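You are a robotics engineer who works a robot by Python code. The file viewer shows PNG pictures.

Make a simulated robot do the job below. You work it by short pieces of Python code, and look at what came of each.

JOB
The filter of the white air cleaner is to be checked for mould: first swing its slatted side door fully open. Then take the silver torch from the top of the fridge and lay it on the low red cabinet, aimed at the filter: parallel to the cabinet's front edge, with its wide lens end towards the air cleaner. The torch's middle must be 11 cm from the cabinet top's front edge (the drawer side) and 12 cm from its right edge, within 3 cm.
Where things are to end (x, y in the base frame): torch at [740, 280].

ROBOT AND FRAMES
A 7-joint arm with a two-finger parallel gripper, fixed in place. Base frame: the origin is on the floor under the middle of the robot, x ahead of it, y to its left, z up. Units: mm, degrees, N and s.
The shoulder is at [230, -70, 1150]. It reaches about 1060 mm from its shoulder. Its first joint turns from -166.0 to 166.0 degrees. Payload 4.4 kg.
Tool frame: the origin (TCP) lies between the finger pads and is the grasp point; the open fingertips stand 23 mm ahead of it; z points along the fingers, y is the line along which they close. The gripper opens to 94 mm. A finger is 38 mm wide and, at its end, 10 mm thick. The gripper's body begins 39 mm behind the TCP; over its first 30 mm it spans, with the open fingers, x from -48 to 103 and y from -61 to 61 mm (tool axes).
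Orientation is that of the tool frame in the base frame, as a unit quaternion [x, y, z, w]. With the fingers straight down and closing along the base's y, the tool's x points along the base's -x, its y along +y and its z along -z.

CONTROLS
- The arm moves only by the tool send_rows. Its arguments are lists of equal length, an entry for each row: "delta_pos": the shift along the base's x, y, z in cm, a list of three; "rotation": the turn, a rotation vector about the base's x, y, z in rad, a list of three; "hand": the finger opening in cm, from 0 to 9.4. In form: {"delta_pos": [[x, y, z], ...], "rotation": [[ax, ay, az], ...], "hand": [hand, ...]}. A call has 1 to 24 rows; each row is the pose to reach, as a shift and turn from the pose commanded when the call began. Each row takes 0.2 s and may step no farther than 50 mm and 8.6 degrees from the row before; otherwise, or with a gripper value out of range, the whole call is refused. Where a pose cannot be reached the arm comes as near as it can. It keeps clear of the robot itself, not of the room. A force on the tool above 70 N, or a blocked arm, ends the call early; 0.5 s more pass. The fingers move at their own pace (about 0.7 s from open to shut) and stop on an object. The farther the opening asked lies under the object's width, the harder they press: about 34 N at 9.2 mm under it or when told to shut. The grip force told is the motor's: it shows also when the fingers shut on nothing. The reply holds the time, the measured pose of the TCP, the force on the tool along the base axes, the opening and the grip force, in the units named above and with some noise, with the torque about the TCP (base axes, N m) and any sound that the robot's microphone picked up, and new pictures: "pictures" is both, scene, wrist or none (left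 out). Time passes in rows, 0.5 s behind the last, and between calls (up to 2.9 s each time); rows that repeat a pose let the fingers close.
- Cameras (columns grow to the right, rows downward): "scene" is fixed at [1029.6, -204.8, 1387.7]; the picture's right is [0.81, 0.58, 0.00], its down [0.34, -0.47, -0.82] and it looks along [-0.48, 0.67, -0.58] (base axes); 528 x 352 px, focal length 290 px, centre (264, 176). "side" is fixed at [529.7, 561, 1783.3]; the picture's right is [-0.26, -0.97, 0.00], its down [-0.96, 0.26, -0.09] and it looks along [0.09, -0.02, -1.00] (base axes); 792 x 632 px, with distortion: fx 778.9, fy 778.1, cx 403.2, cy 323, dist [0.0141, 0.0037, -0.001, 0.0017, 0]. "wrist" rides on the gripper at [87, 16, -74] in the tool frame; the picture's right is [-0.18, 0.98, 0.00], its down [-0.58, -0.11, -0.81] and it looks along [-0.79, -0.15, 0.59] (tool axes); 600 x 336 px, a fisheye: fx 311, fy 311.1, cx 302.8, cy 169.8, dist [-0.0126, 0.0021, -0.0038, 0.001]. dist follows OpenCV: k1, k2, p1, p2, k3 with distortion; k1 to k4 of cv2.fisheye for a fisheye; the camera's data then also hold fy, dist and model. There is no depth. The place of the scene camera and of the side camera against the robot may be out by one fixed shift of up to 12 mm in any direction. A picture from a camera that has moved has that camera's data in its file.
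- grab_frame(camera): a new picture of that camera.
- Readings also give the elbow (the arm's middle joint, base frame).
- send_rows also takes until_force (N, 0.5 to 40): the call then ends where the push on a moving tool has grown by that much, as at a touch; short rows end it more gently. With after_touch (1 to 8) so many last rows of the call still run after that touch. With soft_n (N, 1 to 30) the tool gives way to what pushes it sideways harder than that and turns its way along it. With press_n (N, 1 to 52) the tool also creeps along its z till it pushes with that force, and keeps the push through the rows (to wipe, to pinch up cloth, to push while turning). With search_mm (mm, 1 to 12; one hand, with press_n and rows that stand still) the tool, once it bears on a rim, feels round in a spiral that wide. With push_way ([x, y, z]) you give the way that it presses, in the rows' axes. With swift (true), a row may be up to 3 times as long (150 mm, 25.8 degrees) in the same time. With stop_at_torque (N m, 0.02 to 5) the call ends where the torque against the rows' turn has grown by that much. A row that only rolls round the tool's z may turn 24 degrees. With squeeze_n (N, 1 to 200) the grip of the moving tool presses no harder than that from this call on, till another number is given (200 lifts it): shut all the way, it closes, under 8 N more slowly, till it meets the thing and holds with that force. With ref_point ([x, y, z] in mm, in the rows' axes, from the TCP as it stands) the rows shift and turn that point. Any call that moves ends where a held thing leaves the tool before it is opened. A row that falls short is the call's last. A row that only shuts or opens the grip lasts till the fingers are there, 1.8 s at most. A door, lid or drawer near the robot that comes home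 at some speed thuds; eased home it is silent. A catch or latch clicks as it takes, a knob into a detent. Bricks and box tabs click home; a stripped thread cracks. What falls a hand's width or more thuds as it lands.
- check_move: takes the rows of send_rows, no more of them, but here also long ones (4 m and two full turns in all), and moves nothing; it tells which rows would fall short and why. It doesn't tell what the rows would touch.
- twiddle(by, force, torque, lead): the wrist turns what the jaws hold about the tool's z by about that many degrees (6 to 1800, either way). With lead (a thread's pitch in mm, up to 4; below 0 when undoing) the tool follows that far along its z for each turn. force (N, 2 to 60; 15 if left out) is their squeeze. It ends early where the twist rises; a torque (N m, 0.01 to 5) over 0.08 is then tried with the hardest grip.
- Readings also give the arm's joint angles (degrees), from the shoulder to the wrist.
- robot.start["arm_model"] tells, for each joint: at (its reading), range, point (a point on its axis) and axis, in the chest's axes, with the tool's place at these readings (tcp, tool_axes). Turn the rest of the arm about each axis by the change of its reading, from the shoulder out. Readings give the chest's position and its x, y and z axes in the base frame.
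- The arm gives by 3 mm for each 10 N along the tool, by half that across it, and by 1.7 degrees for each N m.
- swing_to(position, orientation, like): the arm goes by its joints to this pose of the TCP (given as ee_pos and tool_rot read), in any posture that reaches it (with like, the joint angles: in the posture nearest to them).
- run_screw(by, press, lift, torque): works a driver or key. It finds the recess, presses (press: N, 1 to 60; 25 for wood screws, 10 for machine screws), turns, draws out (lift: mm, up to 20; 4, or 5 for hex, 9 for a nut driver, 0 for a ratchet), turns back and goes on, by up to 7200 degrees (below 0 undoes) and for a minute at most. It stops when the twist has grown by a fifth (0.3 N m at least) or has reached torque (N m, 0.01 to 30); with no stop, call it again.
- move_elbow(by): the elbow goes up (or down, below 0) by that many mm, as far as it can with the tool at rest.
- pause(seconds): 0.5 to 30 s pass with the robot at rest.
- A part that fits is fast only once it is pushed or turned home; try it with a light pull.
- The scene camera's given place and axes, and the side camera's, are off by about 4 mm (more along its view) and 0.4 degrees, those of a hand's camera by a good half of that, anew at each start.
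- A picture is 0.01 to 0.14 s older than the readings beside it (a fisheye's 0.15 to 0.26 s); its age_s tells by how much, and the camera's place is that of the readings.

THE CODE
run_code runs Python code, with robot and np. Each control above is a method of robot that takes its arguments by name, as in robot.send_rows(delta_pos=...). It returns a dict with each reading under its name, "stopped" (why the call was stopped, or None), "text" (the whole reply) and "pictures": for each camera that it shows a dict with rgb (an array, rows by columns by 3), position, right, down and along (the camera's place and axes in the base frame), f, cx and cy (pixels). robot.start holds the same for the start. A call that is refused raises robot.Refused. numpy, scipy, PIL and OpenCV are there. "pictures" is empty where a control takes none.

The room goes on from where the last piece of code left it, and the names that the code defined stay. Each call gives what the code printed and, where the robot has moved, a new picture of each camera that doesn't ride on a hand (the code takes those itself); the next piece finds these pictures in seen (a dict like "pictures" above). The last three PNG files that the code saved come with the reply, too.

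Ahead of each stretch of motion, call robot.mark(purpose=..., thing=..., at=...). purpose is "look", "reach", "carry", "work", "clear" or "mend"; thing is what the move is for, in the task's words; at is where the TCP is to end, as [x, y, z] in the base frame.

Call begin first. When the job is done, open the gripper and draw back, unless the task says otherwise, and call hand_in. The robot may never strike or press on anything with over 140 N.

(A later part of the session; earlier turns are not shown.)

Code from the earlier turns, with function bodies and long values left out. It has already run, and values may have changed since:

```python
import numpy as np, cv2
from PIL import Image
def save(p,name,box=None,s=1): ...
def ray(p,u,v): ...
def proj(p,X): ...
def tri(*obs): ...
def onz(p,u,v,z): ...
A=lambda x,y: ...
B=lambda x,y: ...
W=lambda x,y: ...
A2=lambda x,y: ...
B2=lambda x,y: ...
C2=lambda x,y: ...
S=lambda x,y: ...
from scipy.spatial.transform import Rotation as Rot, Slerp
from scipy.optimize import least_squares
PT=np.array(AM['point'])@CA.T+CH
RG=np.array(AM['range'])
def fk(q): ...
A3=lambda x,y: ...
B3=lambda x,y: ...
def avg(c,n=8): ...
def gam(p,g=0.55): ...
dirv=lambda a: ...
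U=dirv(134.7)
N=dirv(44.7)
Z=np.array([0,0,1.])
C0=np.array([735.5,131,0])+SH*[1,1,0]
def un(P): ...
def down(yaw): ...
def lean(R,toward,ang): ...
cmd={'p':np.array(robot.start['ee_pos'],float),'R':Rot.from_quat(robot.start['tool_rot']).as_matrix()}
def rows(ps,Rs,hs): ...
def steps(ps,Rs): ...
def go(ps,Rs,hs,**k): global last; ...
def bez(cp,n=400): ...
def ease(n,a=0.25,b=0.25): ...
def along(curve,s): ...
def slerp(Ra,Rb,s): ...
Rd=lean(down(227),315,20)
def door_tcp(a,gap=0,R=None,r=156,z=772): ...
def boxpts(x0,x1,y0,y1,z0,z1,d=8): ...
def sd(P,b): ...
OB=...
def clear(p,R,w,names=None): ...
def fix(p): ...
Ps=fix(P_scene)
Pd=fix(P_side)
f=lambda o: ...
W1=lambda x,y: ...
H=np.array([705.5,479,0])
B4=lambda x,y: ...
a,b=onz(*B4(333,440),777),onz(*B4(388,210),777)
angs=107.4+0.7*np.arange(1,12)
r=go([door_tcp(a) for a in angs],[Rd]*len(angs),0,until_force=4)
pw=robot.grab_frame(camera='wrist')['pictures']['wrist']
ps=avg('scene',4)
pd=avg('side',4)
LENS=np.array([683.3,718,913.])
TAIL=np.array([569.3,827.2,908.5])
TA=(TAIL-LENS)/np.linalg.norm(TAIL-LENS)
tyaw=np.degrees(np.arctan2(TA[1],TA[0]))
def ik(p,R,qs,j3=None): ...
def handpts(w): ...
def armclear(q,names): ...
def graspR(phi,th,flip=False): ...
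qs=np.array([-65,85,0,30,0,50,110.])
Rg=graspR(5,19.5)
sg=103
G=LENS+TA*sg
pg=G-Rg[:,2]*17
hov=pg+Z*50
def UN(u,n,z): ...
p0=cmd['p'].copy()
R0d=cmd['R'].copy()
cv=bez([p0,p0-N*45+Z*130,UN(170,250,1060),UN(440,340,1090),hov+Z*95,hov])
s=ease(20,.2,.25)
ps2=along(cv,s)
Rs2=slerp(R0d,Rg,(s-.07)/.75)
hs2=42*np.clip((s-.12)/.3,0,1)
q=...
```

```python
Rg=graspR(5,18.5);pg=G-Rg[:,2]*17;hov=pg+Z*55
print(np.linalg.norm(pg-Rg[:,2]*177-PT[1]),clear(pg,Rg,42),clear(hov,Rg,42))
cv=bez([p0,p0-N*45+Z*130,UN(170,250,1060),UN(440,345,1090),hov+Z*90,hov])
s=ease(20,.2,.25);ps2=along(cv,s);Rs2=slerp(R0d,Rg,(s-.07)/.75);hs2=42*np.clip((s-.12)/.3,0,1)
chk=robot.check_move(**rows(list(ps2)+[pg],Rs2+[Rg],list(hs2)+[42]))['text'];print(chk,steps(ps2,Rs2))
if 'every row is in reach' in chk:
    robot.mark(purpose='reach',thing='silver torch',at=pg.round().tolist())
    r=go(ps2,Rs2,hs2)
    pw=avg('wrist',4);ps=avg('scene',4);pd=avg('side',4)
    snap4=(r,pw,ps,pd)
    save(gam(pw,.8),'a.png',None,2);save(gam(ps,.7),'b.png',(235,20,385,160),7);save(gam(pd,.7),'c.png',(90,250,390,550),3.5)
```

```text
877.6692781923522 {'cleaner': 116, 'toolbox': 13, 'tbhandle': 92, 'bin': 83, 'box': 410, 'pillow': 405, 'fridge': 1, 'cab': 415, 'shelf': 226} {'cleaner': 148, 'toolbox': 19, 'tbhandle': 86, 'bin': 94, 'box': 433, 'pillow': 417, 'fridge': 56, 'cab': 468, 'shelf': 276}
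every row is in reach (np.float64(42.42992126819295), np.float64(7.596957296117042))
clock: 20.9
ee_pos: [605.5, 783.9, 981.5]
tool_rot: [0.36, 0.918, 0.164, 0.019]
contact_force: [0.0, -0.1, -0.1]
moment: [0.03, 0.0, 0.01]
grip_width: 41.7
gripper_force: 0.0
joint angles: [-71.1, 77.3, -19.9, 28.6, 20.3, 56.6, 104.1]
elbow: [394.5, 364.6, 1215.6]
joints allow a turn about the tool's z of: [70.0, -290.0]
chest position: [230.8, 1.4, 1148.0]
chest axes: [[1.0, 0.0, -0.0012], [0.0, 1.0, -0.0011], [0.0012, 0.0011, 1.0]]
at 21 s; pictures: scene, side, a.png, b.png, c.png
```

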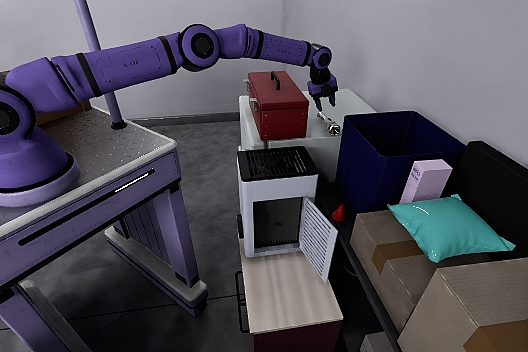

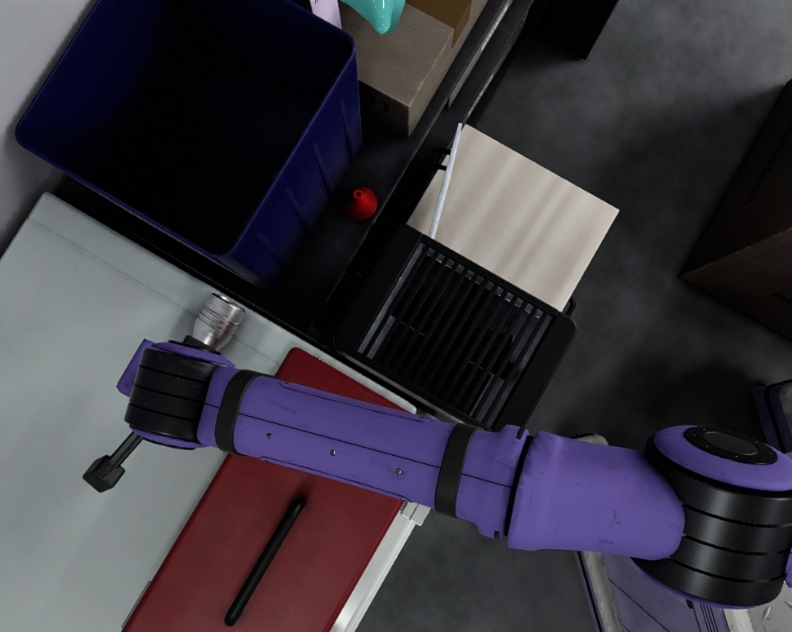

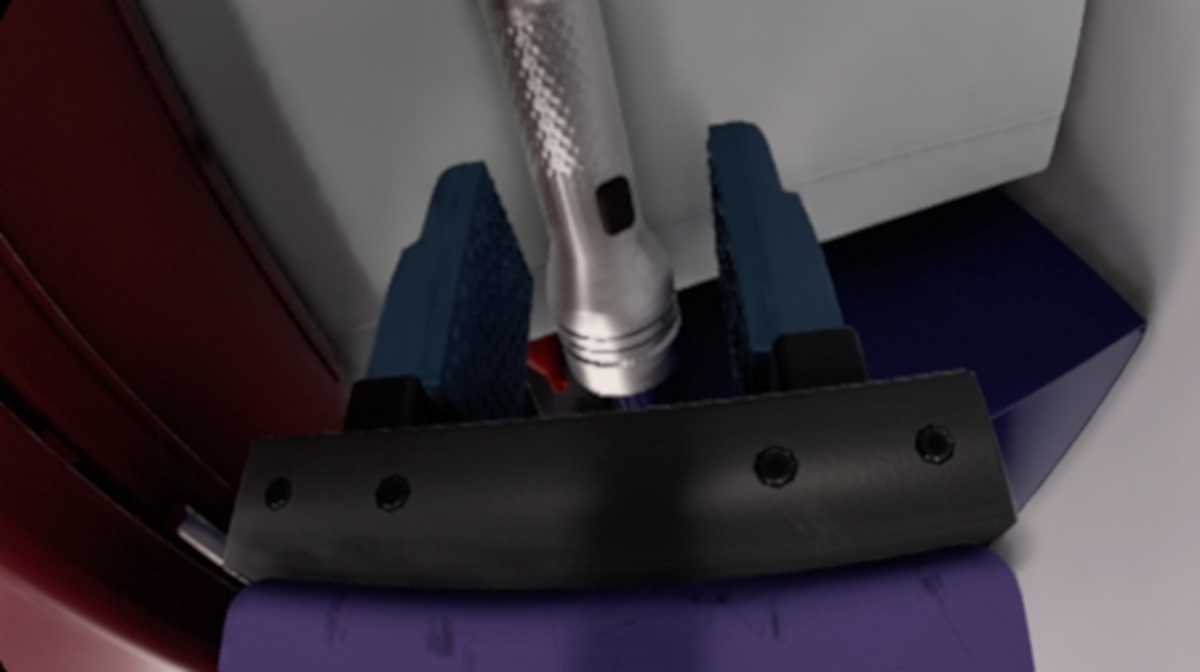

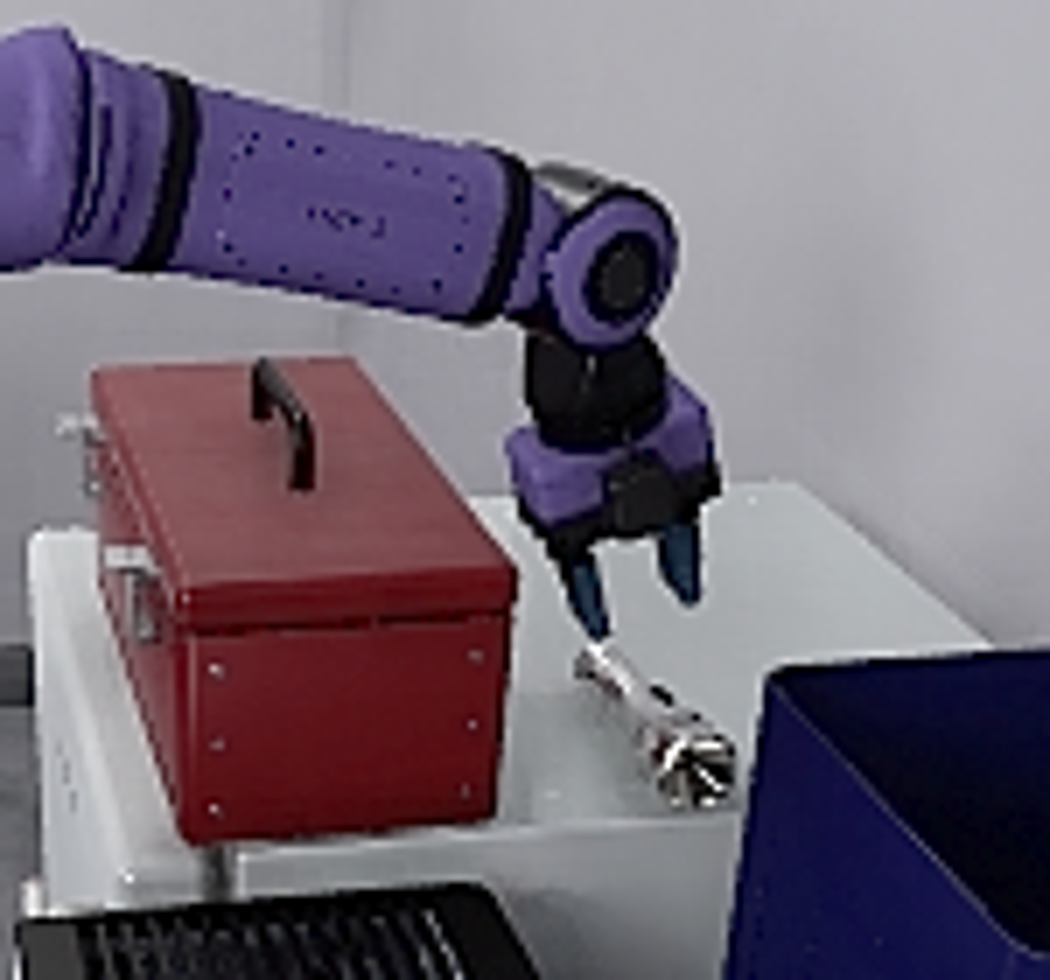

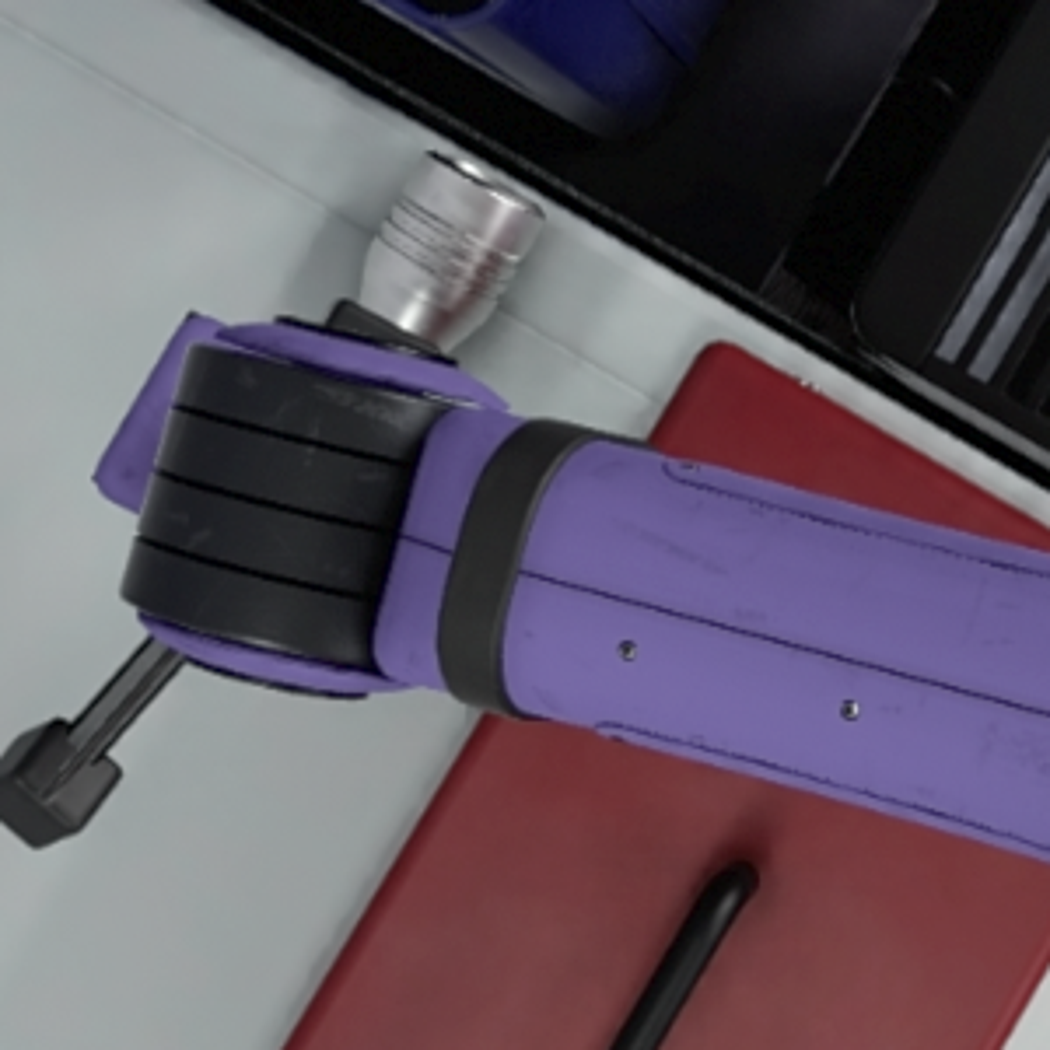

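```python
def overlay(p,pts,name,box=None,s=2,g=.8):
    im=Image.fromarray(gam(p,g)['rgb'])
    if box: im=im.crop(box)
    im=np.array(im.resize((int(im.width*s),int(im.height*s)),Image.BICUBIC))
    o=np.array(box[:2]) if box else 0
    for P,c in pts:
        for uv in proj(p,P):
            x,y=(uv-o+.5)*s-.5
            if abs(x)<5000 and abs(y)<5000: cv2.circle(im,(int(round(x)),int(round(y))),2,c,-1)
    Image.fromarray(im).save(name)
def rings(L,A_,prof=((0,21),(30,21),(55,13.5),(84,13.5),(103,13.5),(122,13.5),(158,14.5))):
    e1=np.cross(A_,Z);e1/=np.linalg.norm(e1);e2=np.cross(A_,e1);t=np.linspace(0,2*np.pi,28)[:,None]
    return np.vstack([L+A_*s+r*(np.cos(t)*e1+np.sin(t)*e2) for s,r in prof])
pm=np.array(last['ee_pos']);Rm=Rot.from_quat(last['tool_rot']).as_matrix()
tips=np.array([[x,sg_*y,23] for x in(-19,19) for y in(20.85,30.85) for sg_ in(-1,1)])@Rm.T+pm
edge=np.array([UN(u,272,1031) for u in range(465,700,8)]+[UN(u,272,893) for u in range(465,700,8)]+[UN(454,n,892.5) for n in range(280,610,10)])
overlay(snap4[1],[(rings(LENS,TA),(0,255,0)),(tips,(255,255,0)),(edge,(0,255,255))],'a.png')
overlay(fix(snap4[2]),[(rings(LENS,TA,((0,21),(158,14.5))),(0,255,0)),(tips,(255,255,0))],'b.png',(295,70,355,145),14)
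W4=lambda x,y:(snap4[1],(x+.5)/2-.5,(y+.5)/2-.5)
b=tri(W4(616,204),f(B2(392,480)));print(b,un(b[0]));b=tri(W4(616,204),f(A2(731,449)));print(b,un(b[0]));b=tri(f(B2(392,480)),f(A2(731,449)));print(b,un(b[0]))
q,e=ik(pg,Rg,np.array(last['joint angles']));print(q,e,armclear(q,['toolbox','tbhandle']))
```

```text
(array([638.5, 776.7, 912.9]), [1.2, 1.2]) [533.56378502 386.61528335 912.9       ]
(array([632.9, 780.6, 922.3]), [0.4, 0.4]) [540.2749133  385.37804563 922.3       ]
(array([635.9, 772.5, 925.9]), [0.1, 0.1]) [532.40725346 381.81294696 925.9       ]
[-70.47602782  82.756382   -19.89991974  24.80998397  20.44647843
  54.78300022 104.96231432] 2.939828842638511e-05 {'toolbox': 34, 'tbhandle': 27}
at 21 s; pictures: a.png, b.png
```

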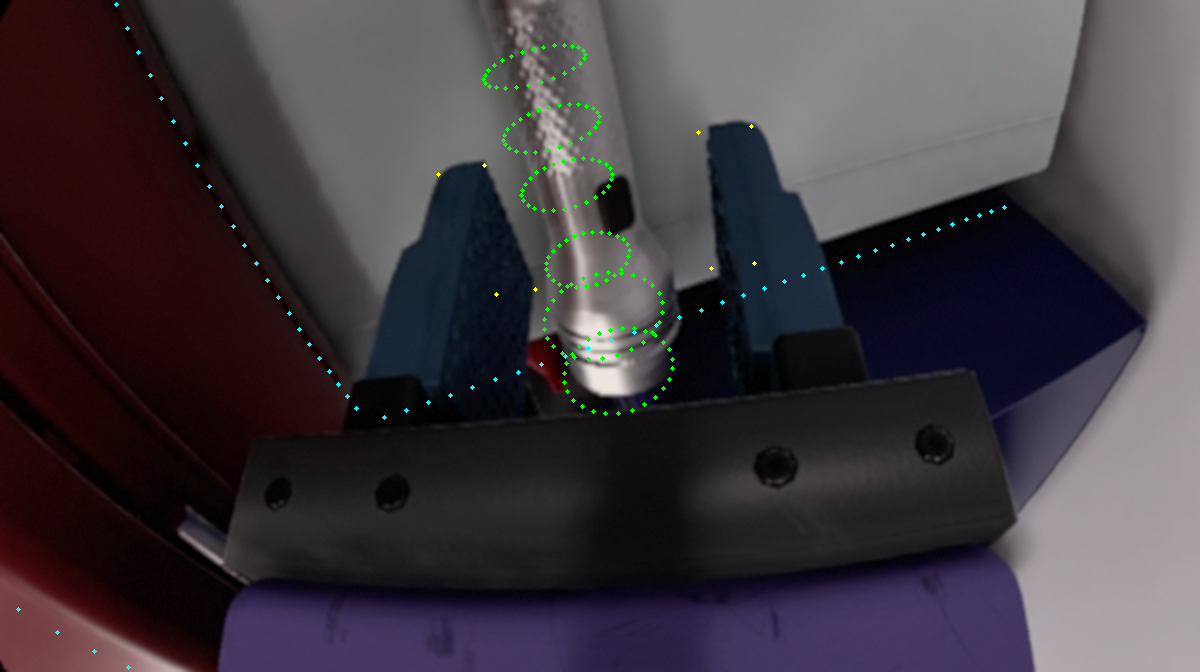

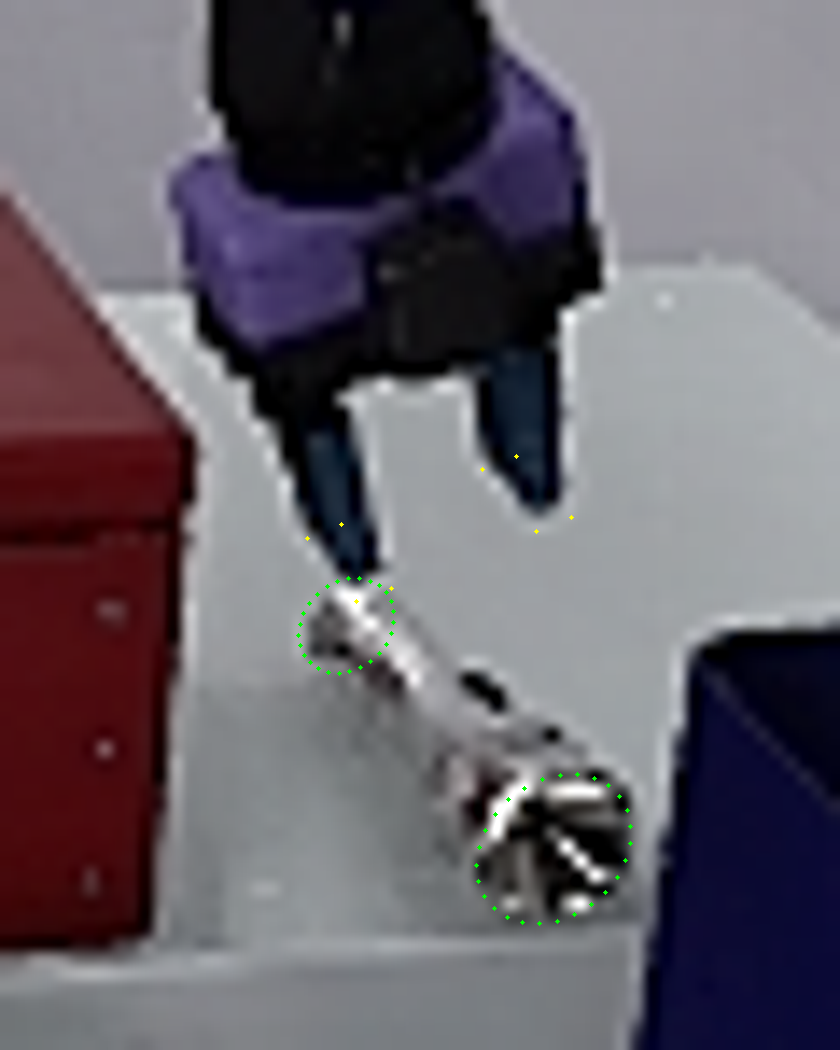

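```python
corr=N*4+U*3-Z*2.5
LENS2=LENS+corr;pg2=pg+corr
cv=bez([cmd['p'],pg2+Z*35,pg2+Z*20,pg2])
s=[.15,.35,.55,.72,.83,.9,.95,.98,1]
r=go(along(cv,s),[Rg]*len(s),42,until_force=4)
print(pg2,r['stopped'])
pw=avg('wrist',4);ps=avg('scene',4)
snap5=(r,pw,ps)
pm=np.array(last['ee_pos']);Rm=Rot.from_quat(last['tool_rot']).as_matrix()
tips=np.array([[x,sg_*y,23] for x in(-19,19) for y in(20.85,30.85) for sg_ in(-1,1)])@Rm.T+pm
overlay(pw,[(rings(LENS2,TA),(0,255,0)),(tips,(255,255,0))],'a.png')
save(gam(ps,.7),'b.png',(275,50,365,145),10)
```

```text
clock: 23.9
ee_pos: [605.1, 789.5, 922.5]
tool_rot: [0.36, 0.918, 0.164, 0.019]
contact_force: [-0.4, -0.4, -0.2]
moment: [0.0, -0.01, 0.0]
grip_width: 41.7
gripper_force: 0.0
joint angles: [-69.9, 84.9, -19.8, 20.1, 20.0, 57.1, 106.0]
elbow: [404.7, 366.6, 1152.6]
joints allow a turn about the tool's z of: [70.0, -280.0]
chest position: [230.9, 1.5, 1148.0]
chest axes: [[1.0, 0.0, -0.0012], [0.0, 1.0, -0.0012], [0.0012, 0.0012, 1.0]]
[607.03493029 789.26081287 923.62525187] None
at 24 s; pictures: scene, side, a.png, b.png
```

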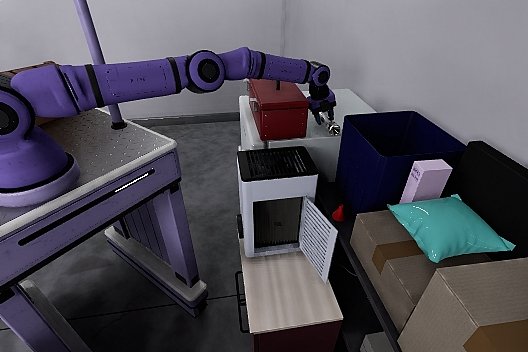

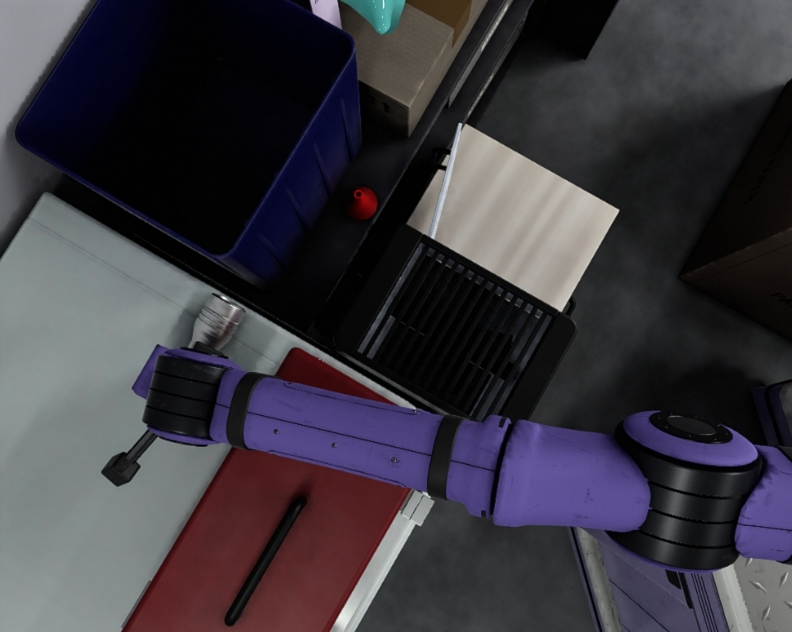

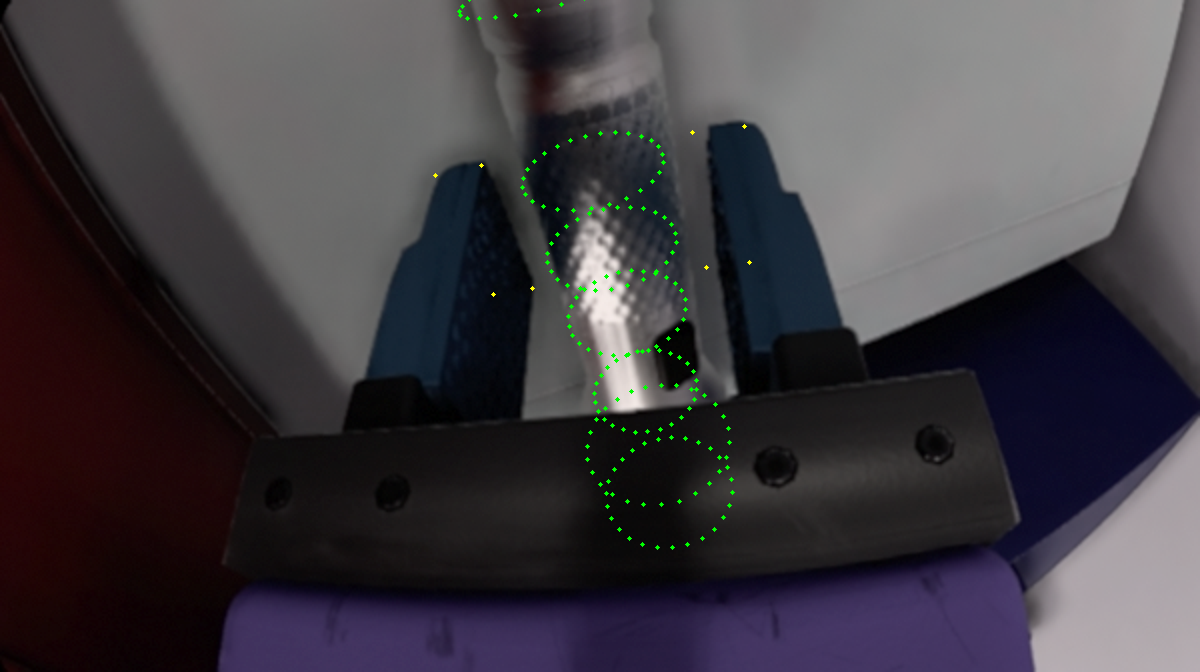

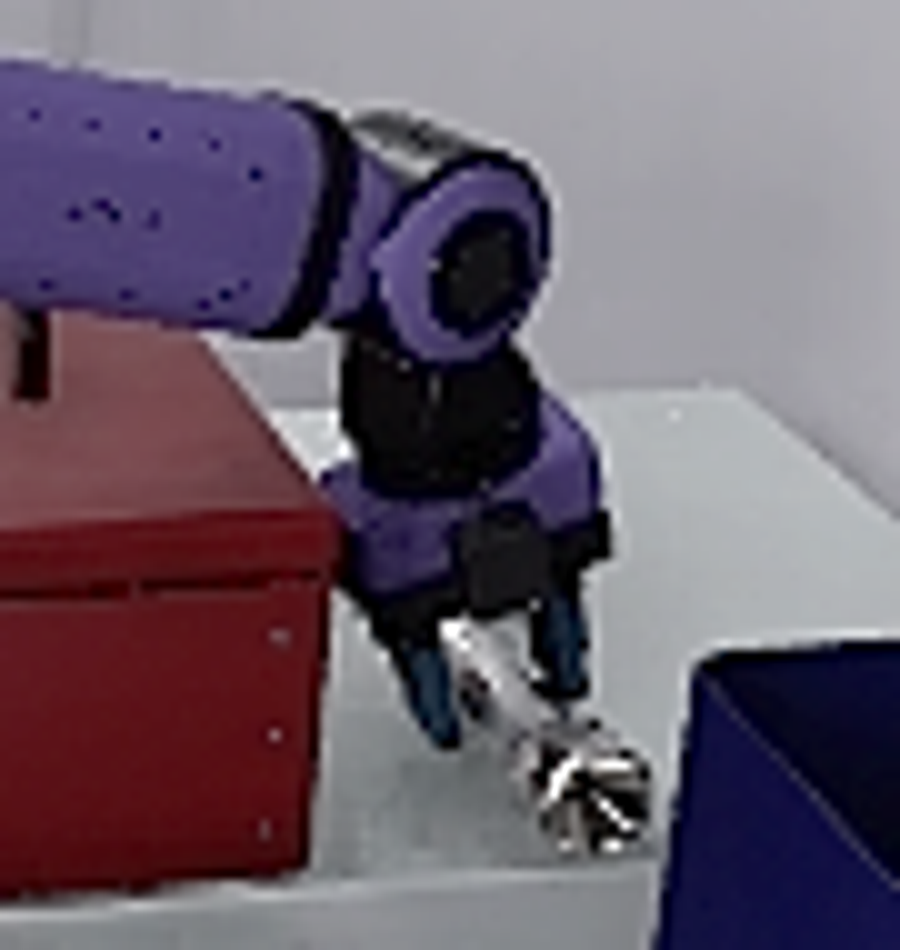

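```python
W5=lambda x,y:(snap5[1],(x+.5)/2-.5,(y+.5)/2-.5)
def tl(P): return (Rm.T@(np.array(P)-pm)).round(1)
for a,b in [((616,204),(676,355)),((610,180),(671,332)),((621,231),(680,384)),((1048,168),(1112,235))]:
    X,e=tri(W4(*a),W5(*b));print(X,e,un(X).round(1),'tool',tl(X))
print('axis at grasp in tool',tl(LENS2+TA*103))
# seam line on the fridge top seen from both places
for z in (884,888,892,896):
    print(z,un(onz(*W4(900,153),z)).round(1),un(onz(*W5(900,269),z)).round(1),'| edge',un(onz(*W4(900,215),z)).round(1),un(onz(*W5(900,330),z)).round(1))
save(gam(snap5[1],.7),'a.png',(200,0,460,220),4);save(gam(snap4[1],.7),'b.png',(200,0,460,220),4)
```

```text
[638.1 778.1 915.2] [0.0, 0.0] [534.8 387.3 915.2] tool [-32.6  11.5   8.7]
[630.8 784.4 916.2] [0.1, 0.1] [544.5 386.6 916.2] tool [-22.9  11.3   8.4]
[644.1 771.5 916.9] [0.0, 0.0] [525.9 386.9 916.9] tool [-41.3  11.4   6.1]
[877.6 911.1 881.5] [0.2, 0.2] [460.9 651.1 881.5] tool [-123.9  249.1  115.4]
axis at grasp in tool [-1.5  1.5 16.2]
884 [499.  523.5 884. ] [499.2 483.6 884. ] | edge [462.5 529.9 884. ] [463.4 491.8 884. ]
888 [502.2 519.7 888. ] [504.1 479.5 888. ] | edge [466.6 526.  888. ] [469.4 487.4 888. ]
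892 [505.3 516.  892. ] [508.9 475.5 892. ] | edge [470.5 522.1 892. ] [475.4 483.1 892. ]
896 [508.6 512.3 896. ] [513.8 471.4 896. ] | edge [474.5 518.2 896. ] [481.4 478.8 896. ]
at 24 s; pictures: a.png, b.png
```

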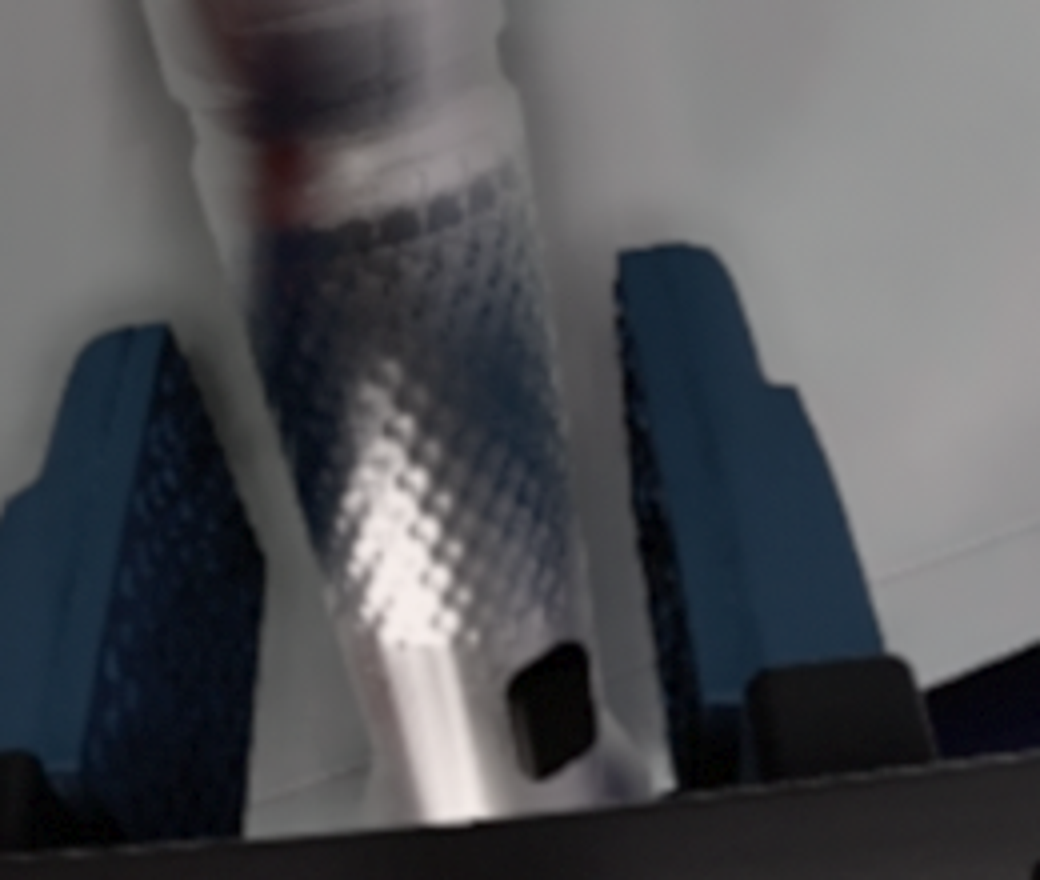

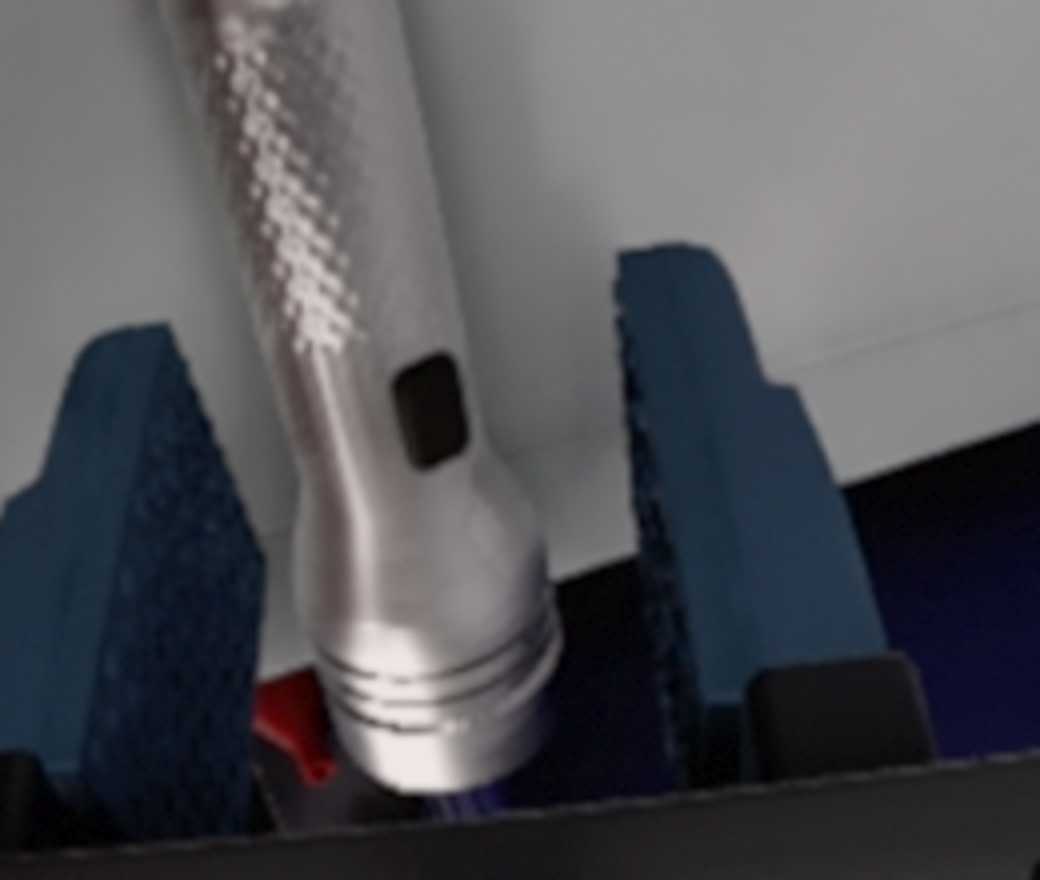

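```python
Rg2=graspR(4.5,19.7)
pa=cmd['p'].copy();pb=pa+Rg[:,2]*6.5+Rg[:,1]*0.5
s=np.array([.25,.5,.7,.87,1])
pp=[pa+(pb-pa)*x for x in s];RR=slerp(Rg,Rg2,s)
print(np.linalg.norm(pb-Rg2[:,2]*177-PT[1]),np.linalg.norm(pa-Rg[:,2]*177-PT[1]),clear(pb,Rg2,42,['toolbox']))
chk=robot.check_move(**rows(pp,RR,42))['text'];print(chk)
if 'every row is in reach' in chk:
    robot.mark(purpose='reach',thing='silver torch',at=pb.round().tolist())
    r=go(pp,RR,42,until_force=2.5)
    pw=avg('wrist',4);ps=avg('scene',4)
    snap6=(r,pw,ps)
    save(gam(pw,.7),'a.png',(200,0,460,220),4);save(gam(ps,.7),'b.png',(275,50,365,145),10)
```

```text
882.9561808028225 882.6543067353072 {'toolbox': 18}
every row is in reach
clock: 25.6
ee_pos: [606.8, 790.1, 918.9]
tool_rot: [0.359, 0.917, 0.17, 0.024]
contact_force: [-0.3, -0.2, 0.4]
moment: [-0.02, 0.01, -0.04]
grip_width: 41.7
gripper_force: 0.0
joint angles: [-70.2, 85.0, -20.1, 20.7, 19.7, 55.7, 106.1]
elbow: [398.0, 367.2, 1153.9]
joints allow a turn about the tool's z of: [70.0, -280.0]
chest position: [230.8, 1.4, 1148.0]
chest axes: [[1.0, 0.0, -0.0012], [0.0, 1.0, -0.0012], [0.0012, 0.0012, 1.0]]
stopped in row 5: the force on the tool changed by as much as was asked; the commanded pose now lies on the row's line, as far along as the tool got
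at 26 s; pictures: scene, side, a.png, b.png
```

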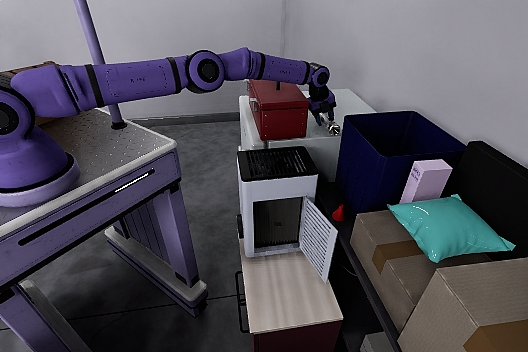

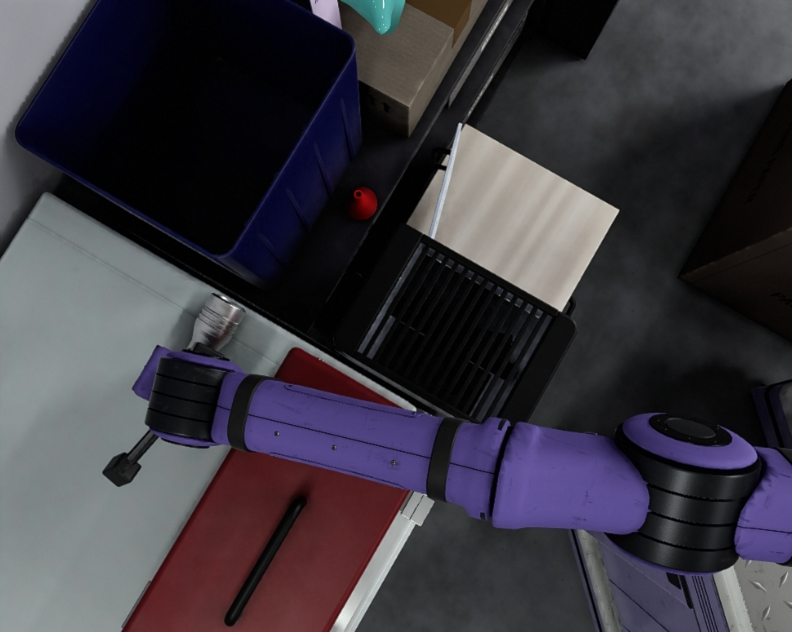

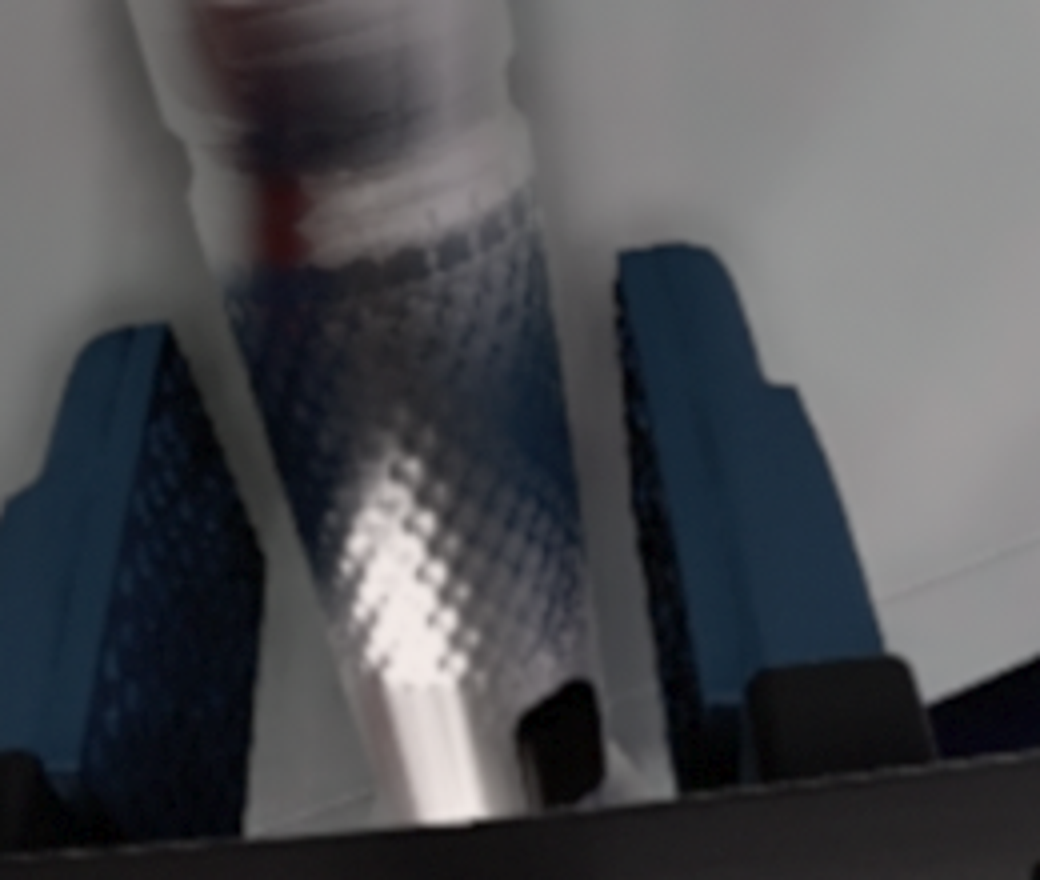

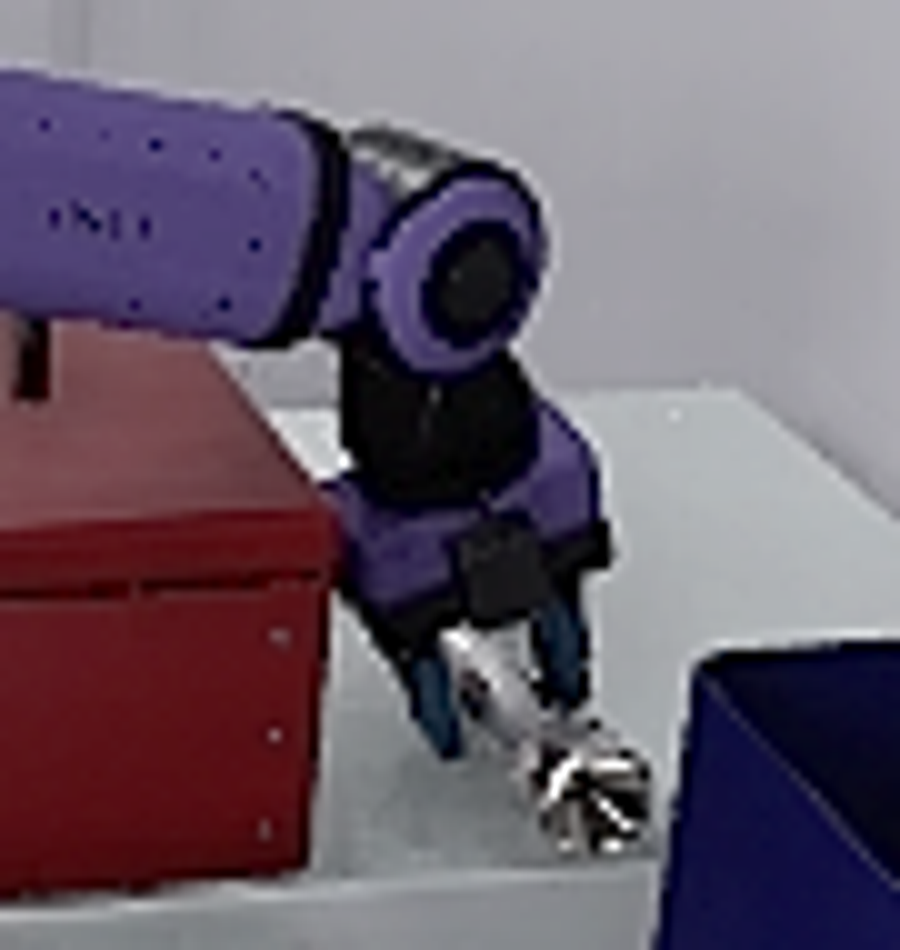

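```python
r=go([cmd['p']],[cmd['R']],0)
pw=avg('wrist',4);ps=avg('scene',4);pd=avg('side',4)
snap7=(r,pw,ps,pd)
save(gam(pw,.7),'a.png',(200,0,460,220),4)
pG=cmd['p'].copy();RG_=cmd['R'].copy()
# torch middle in the world at the grasp
MID=UN(543.5,379.5,904.5)
Rz=Rot.from_euler('z',134.7+180-tyaw,degrees=True).as_matrix()
Rp=Rz@RG_
TGT=np.array([735.,286.,904.5-886.3+491]);print(un(TGT))
pP=TGT+Rz@(pG-MID);print(pP,un(pP),clear(pP,Rp,30))
tp=(np.vstack([rings(MID-TA*79,TA,[(s,21 if s<45 else 15) for s in np.linspace(0,158,12)])])-pG)@RG_
door=np.array([H+dirv(224.7+107)*r_+Z*z for r_ in range(0,178,8) for z in range(526,778,10)])
from scipy.spatial import cKDTree
dT=cKDTree(door)
def report(PS,RS,w=30,torch=True,j3=0):
    q=np.array(last['joint angles'])
    for p,R in zip(PS,RS):
        q,e=ik(p,R,q,j3);T=tp@R.T+p
        print(un(p).round(),q.round(),round(e,1),round(np.linalg.norm(p-R[:,2]*177-PT[1])),'H',list(clear(p,R,w,['cleaner','toolbox','bin']).values()),round(dT.query(handpts(w)@R.T+p)[0].min()),'A',list(armclear(q,['cleaner','toolbox','bin']).values()),'T',[round(float(sd(T,OB[k]).min())) for k in('cleaner','toolbox','bin')],round(dT.query(T)[0].min()))
from scipy.interpolate import BSpline
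def bsp(cp,n=600,k=3):
    cp=np.array(cp,float);m=len(cp);t=np.r_[[0]*k,np.linspace(0,1,m-k+1),[1]*k]
    return BSpline(t,cp,k)(np.linspace(0,1,n))
hovP=pP+Z*35
cv=bsp([pG,pG+Z*60-N*3,UN(540,365,1050),UN(400,325,1065),UN(230,200,1010),UN(115,110,900),hovP+Z*170,hovP])
s=ease(24,.16,.2);ps3=along(cv,s)
sm=lambda x:(lambda t:t*t*(3-2*t))(np.clip(x,0,1))
print(np.linalg.norm(np.diff(cv,axis=0),axis=1).sum())
```

```text
clock: 26.3
ee_pos: [606.1, 790.4, 918.9]
tool_rot: [0.359, 0.917, 0.173, 0.025]
contact_force: [-0.8, -0.4, -0.1]
mean force: [0.22, 0.13, 0.39]
moment: [-0.1, -0.04, -0.06]
grip_width: 27.9
gripper_force: 34.1
joint angles: [-70.4, 84.3, -20.0, 22.4, 19.7, 54.6, 105.8]
elbow: [401.3, 366.2, 1159.6]
joints allow a turn about the tool's z of: [70.0, -280.0]
chest position: [230.8, 1.4, 1148.1]
chest axes: [[1.0, 0.0, -0.0011], [0.0, 1.0, -0.0011], [0.0011, 0.0011, 1.0]]
[116.89689437 110.05165191 509.2       ]
[754.34312237 274.1364275  523.6       ] [ 94.85842347 115.45595906 523.6       ] {'cleaner': 122, 'toolbox': 395, 'tbhandle': 563, 'bin': 198, 'box': 150, 'pillow': 245, 'fridge': 298, 'cab': -1, 'shelf': 112}
976.8757964505902
at 26 s; pictures: scene, side, a.png
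```

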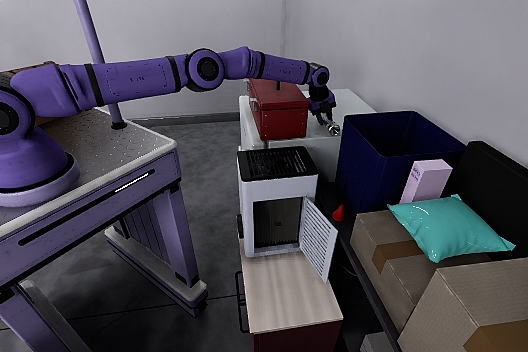

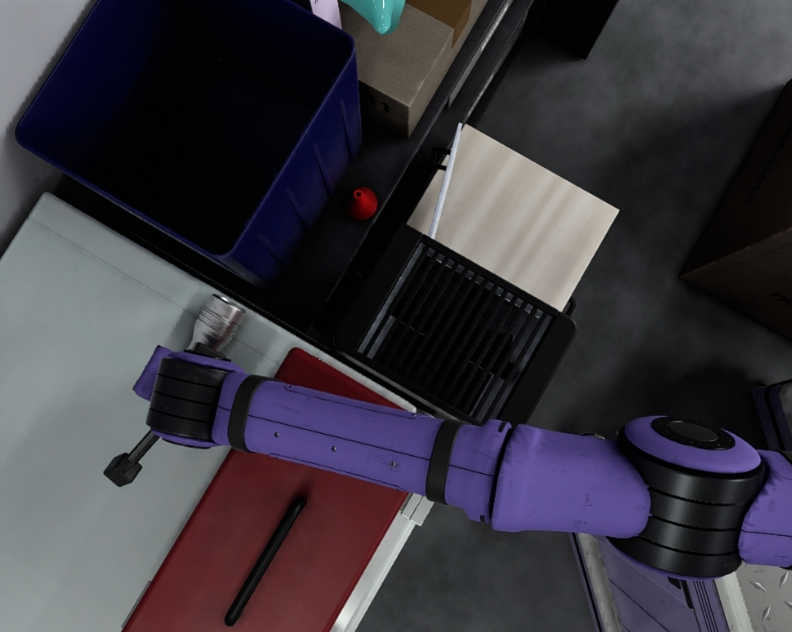

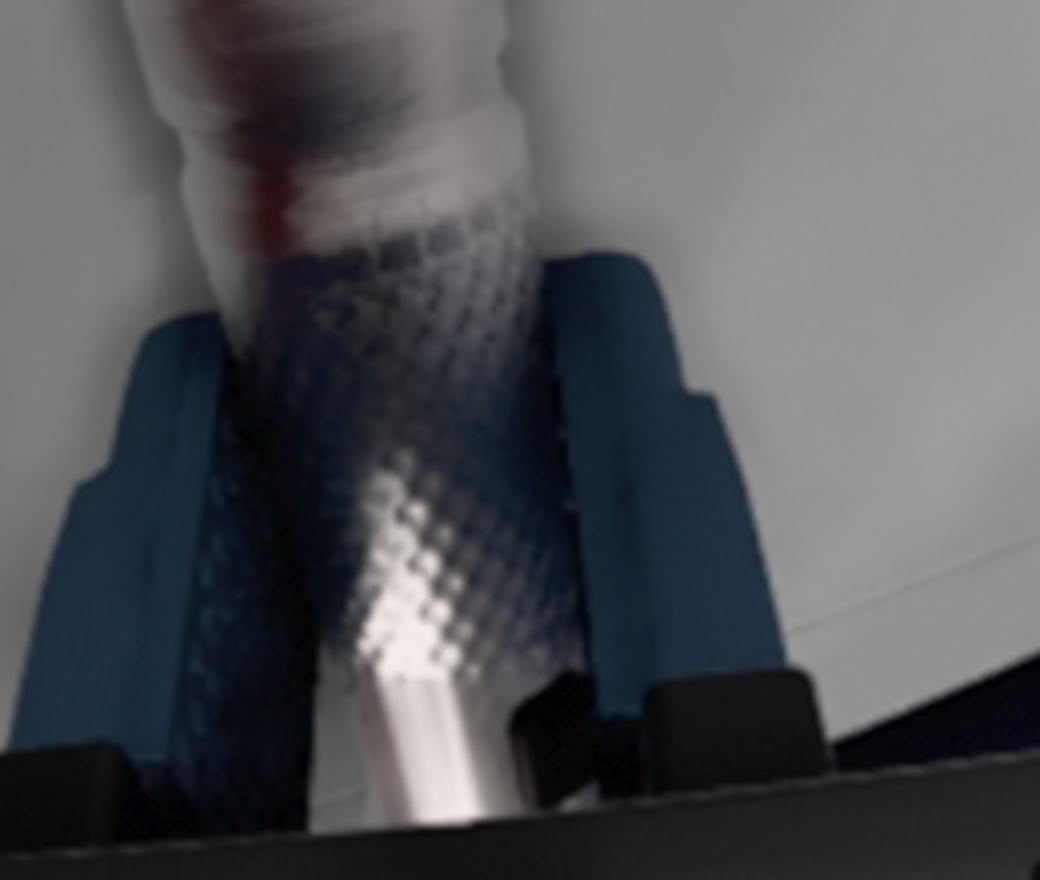

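```python
up=pG+Z*105-U*18-N*8
cv=bez([pG,pG+Z*60-N*2,up]);s=ease(6,.5,.3);pl=along(cv,s)
report(pl,[RG_]*6,j3=-20)
robot.mark(purpose='carry',thing='silver torch',at=pP.round().tolist())
r=go(pl,[RG_]*6,0)
pw=avg('wrist',4);ps=avg('scene',4);pd=avg('side',4)
snap8=(r,pw,ps,pd)
save(gam(pw,.7),'a.png',(200,0,460,220),4);save(gam(ps,.7),'b.png',(275,30,365,145),9)
hovP=pP+Z*40
cv=bsp([up,UN(490,358,1062),UN(370,305,1060),UN(200,180,1010),UN(100,112,880),hovP+Z*150,hovP])
s=ease(24,.16,.2);ps3=along(cv,s)
sr=ease(24,.12,.1);tot=134.7+180-tyaw
Rs3=[Rot.from_euler('z',tot*x,degrees=True).as_matrix()@RG_ for x in sr]
print(steps(ps3,Rs3));report(ps3,Rs3,j3=-15)
print(robot.check_move(**rows(list(ps3),Rs3,0))['text'])
```

```text
[565. 373. 925.] [-70.  85. -20.  20.  20.  56. 106.] 0.0 881 H [119, 16, 86] 319 A [205, 29, 129] T [105, 86, 38] 266
[565. 373. 940.] [-70.  83. -20.  22.  20.  56. 106.] 0.0 880 H [128, 15, 87] 326 A [220, 44, 139] T [110, 86, 37] 272
[563. 371. 964.] [-71.  80. -20.  26.  20.  56. 105.] 0.0 877 H [144, 14, 89] 338 A [243, 69, 156] T [121, 84, 35] 283
[557. 369. 993.] [-71.  76. -20.  30.  20.  56. 104.] 0.0 872 H [156, 21, 96] 348 A [269, 98, 176] T [137, 82, 30] 296
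[ 550.  367. 1016.] [-71.  73. -20.  33.  20.  56. 103.] 0.0 868 H [166, 27, 106] 355 A [290, 120, 193] T [153, 80, 23] 306
[ 547.  366. 1024.] [-71.  72. -20.  34.  20.  56. 103.] 0.0 866 H [169, 28, 107] 357 A [297, 128, 200] T [158, 79, 21] 309
clock: 28.0
ee_pos: [614.6, 773.7, 1022.8]
tool_rot: [0.359, 0.917, 0.17, 0.027]
contact_force: [-0.2, -0.7, -2.0]
moment: [0.06, 0.07, 0.0]
grip_width: 28.2
gripper_force: 34.0
joint angles: [-71.2, 72.1, -19.6, 34.0, 19.1, 55.7, 102.9]
elbow: [387.9, 355.8, 1257.0]
joints allow a turn about the tool's z of: [70.0, -290.0]
chest position: [230.9, 1.5, 1148.0]
chest axes: [[1.0, 0.0, -0.0012], [0.0, 1.0, -0.0012], [0.0012, 0.0012, 1.0]]
(np.float64(44.46859202312439), np.float64(8.325274604858926))
[ 542.  365. 1028.] [-70.  71. -15.  36.  15.  55. 101.] 0.0 864 H [169, 29, 101] 355 A [299, 131, 200] T [162, 79, 17] 310
[ 526.  362. 1036.] [-69.  68. -15.  40.  18.  53.  94.] 0.0 856 H [168, 32, 88] 348 A [304, 140, 202] T [169, 72, 16] 311
[ 499.  355. 1047.] [-68.  65. -15.  46.  22.  52.  82.] 0.0 843 H [168, 38, 69] 336 A [310, 149, 205] T [177, 58, 27] 311
[ 462.  342. 1055.] [-66.  61. -15.  54.  27.  51.  67.] 0.0 824 H [167, 42, 58] 317 A [317, 160, 213] T [174, 38, 35] 306
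[ 421.  324. 1057.] [-63.  57. -15.  61.  31.  50.  52.] 0.0 801 H [162, 39, 59] 294 A [316, 173, 219] T [160, 14, 37] 295
[ 382.  303. 1054.] [-61.  54. -15.  67.  35.  50.  37.] 0.0 779 H [155, 58, 67] 271 A [312, 189, 222] T [152, 23, 34] 277
[ 344.  281. 1047.] [-59.  52. -15.  73.  37.  51.  24.] 0.0 759 H [147, 78, 80] 251 A [305, 209, 224] T [146, 62, 33] 258
[ 308.  257. 1039.] [-56.  50. -15.  77.  39.  52.  11.] 0.0 740 H [137, 113, 99] 234 A [298, 231, 226] T [137, 103, 37] 238
[ 272.  233. 1027.] [-53.  49. -15.  82.  40.  54.  -2.] 0.0 722 H [127, 149, 122] 220 A [293, 253, 227] T [126, 144, 50] 221
[ 238.  209. 1012.] [-51.  49. -15.  85.  39.  55. -13.] 0.0 707 H [122, 180, 143] 206 A [288, 275, 224] T [111, 185, 69] 203
[206. 185. 993.] [-48.  50. -15.  87.  38.  55. -25.] 0.0 695 H [114, 212, 154] 192 A [281, 295, 219] T [103, 225, 92] 182
[176. 164. 967.] [-46.  51. -15.  89.  37.  56. -35.] 0.0 686 H [104, 242, 166] 177 A [269, 312, 212] T [103, 257, 115] 158
[150. 146. 936.] [-44.  53. -15.  90.  35.  55. -45.] 0.0 682 H [101, 264, 178] 161 A [254, 325, 205] T [95, 268, 132] 127
[129. 133. 899.] [-43.  56. -15.  90.  34.  54. -54.] 0.0 683 H [107, 282, 188] 146 A [235, 328, 198] T [90, 276, 147] 95
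[115. 124. 858.] [-42.  60. -15.  89.  32.  53. -62.] 0.0 690 H [115, 295, 194] 134 A [214, 324, 191] T [91, 281, 159] 65
[106. 119. 815.] [-42.  65. -15.  86.  30.  52. -70.] 0.0 701 H [116, 304, 197] 119 A [191, 315, 188] T [89, 289, 169] 52
[100. 117. 771.] [-42.  70. -15.  83.  29.  51. -76.] 0.0 715 H [122, 316, 198] 99 A [171, 296, 185] T [85, 300, 178] 56
[ 97. 116. 727.] [-42.  75. -15.  79.  27.  50. -82.] 0.0 732 H [126, 327, 194] 86 A [156, 276, 180] T [80, 316, 188] 63
[ 96. 115. 682.] [-42.  80. -15.  75.  24.  48. -87.] 0.0 750 H [130, 339, 190] 78 A [136, 260, 176] T [76, 337, 200] 71
[ 95. 115. 641.] [-43.  85. -15.  70.  22.  48. -92.] 0.0 768 H [128, 350, 185] 73 A [118, 248, 173] T [74, 360, 219] 80
[ 95. 115. 608.] [-43.  89. -15.  67.  19.  47. -96.] 0.0 782 H [126, 358, 183] 70 A [102, 240, 171] T [73, 381, 242] 90
[ 95. 115. 584.] [ -43.   92.  -15.   64.   16.   46. -101.] 0.0 792 H [124, 365, 186] 68 A [89, 234, 171] T [74, 397, 263] 102
[ 95. 115. 569.] [ -44.   93.  -15.   62.   14.   45. -103.] 0.0 798 H [122, 371, 191] 68 A [81, 232, 172] T [75, 408, 278] 110
[ 95. 115. 564.] [ -44.   94.  -15.   61.   13.   45. -104.] 0.0 801 H [122, 373, 193] 69 A [78, 231, 172] T [76, 413, 283] 113
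every row is in reach
at 28 s; pictures: scene, side, a.png, b.png
```

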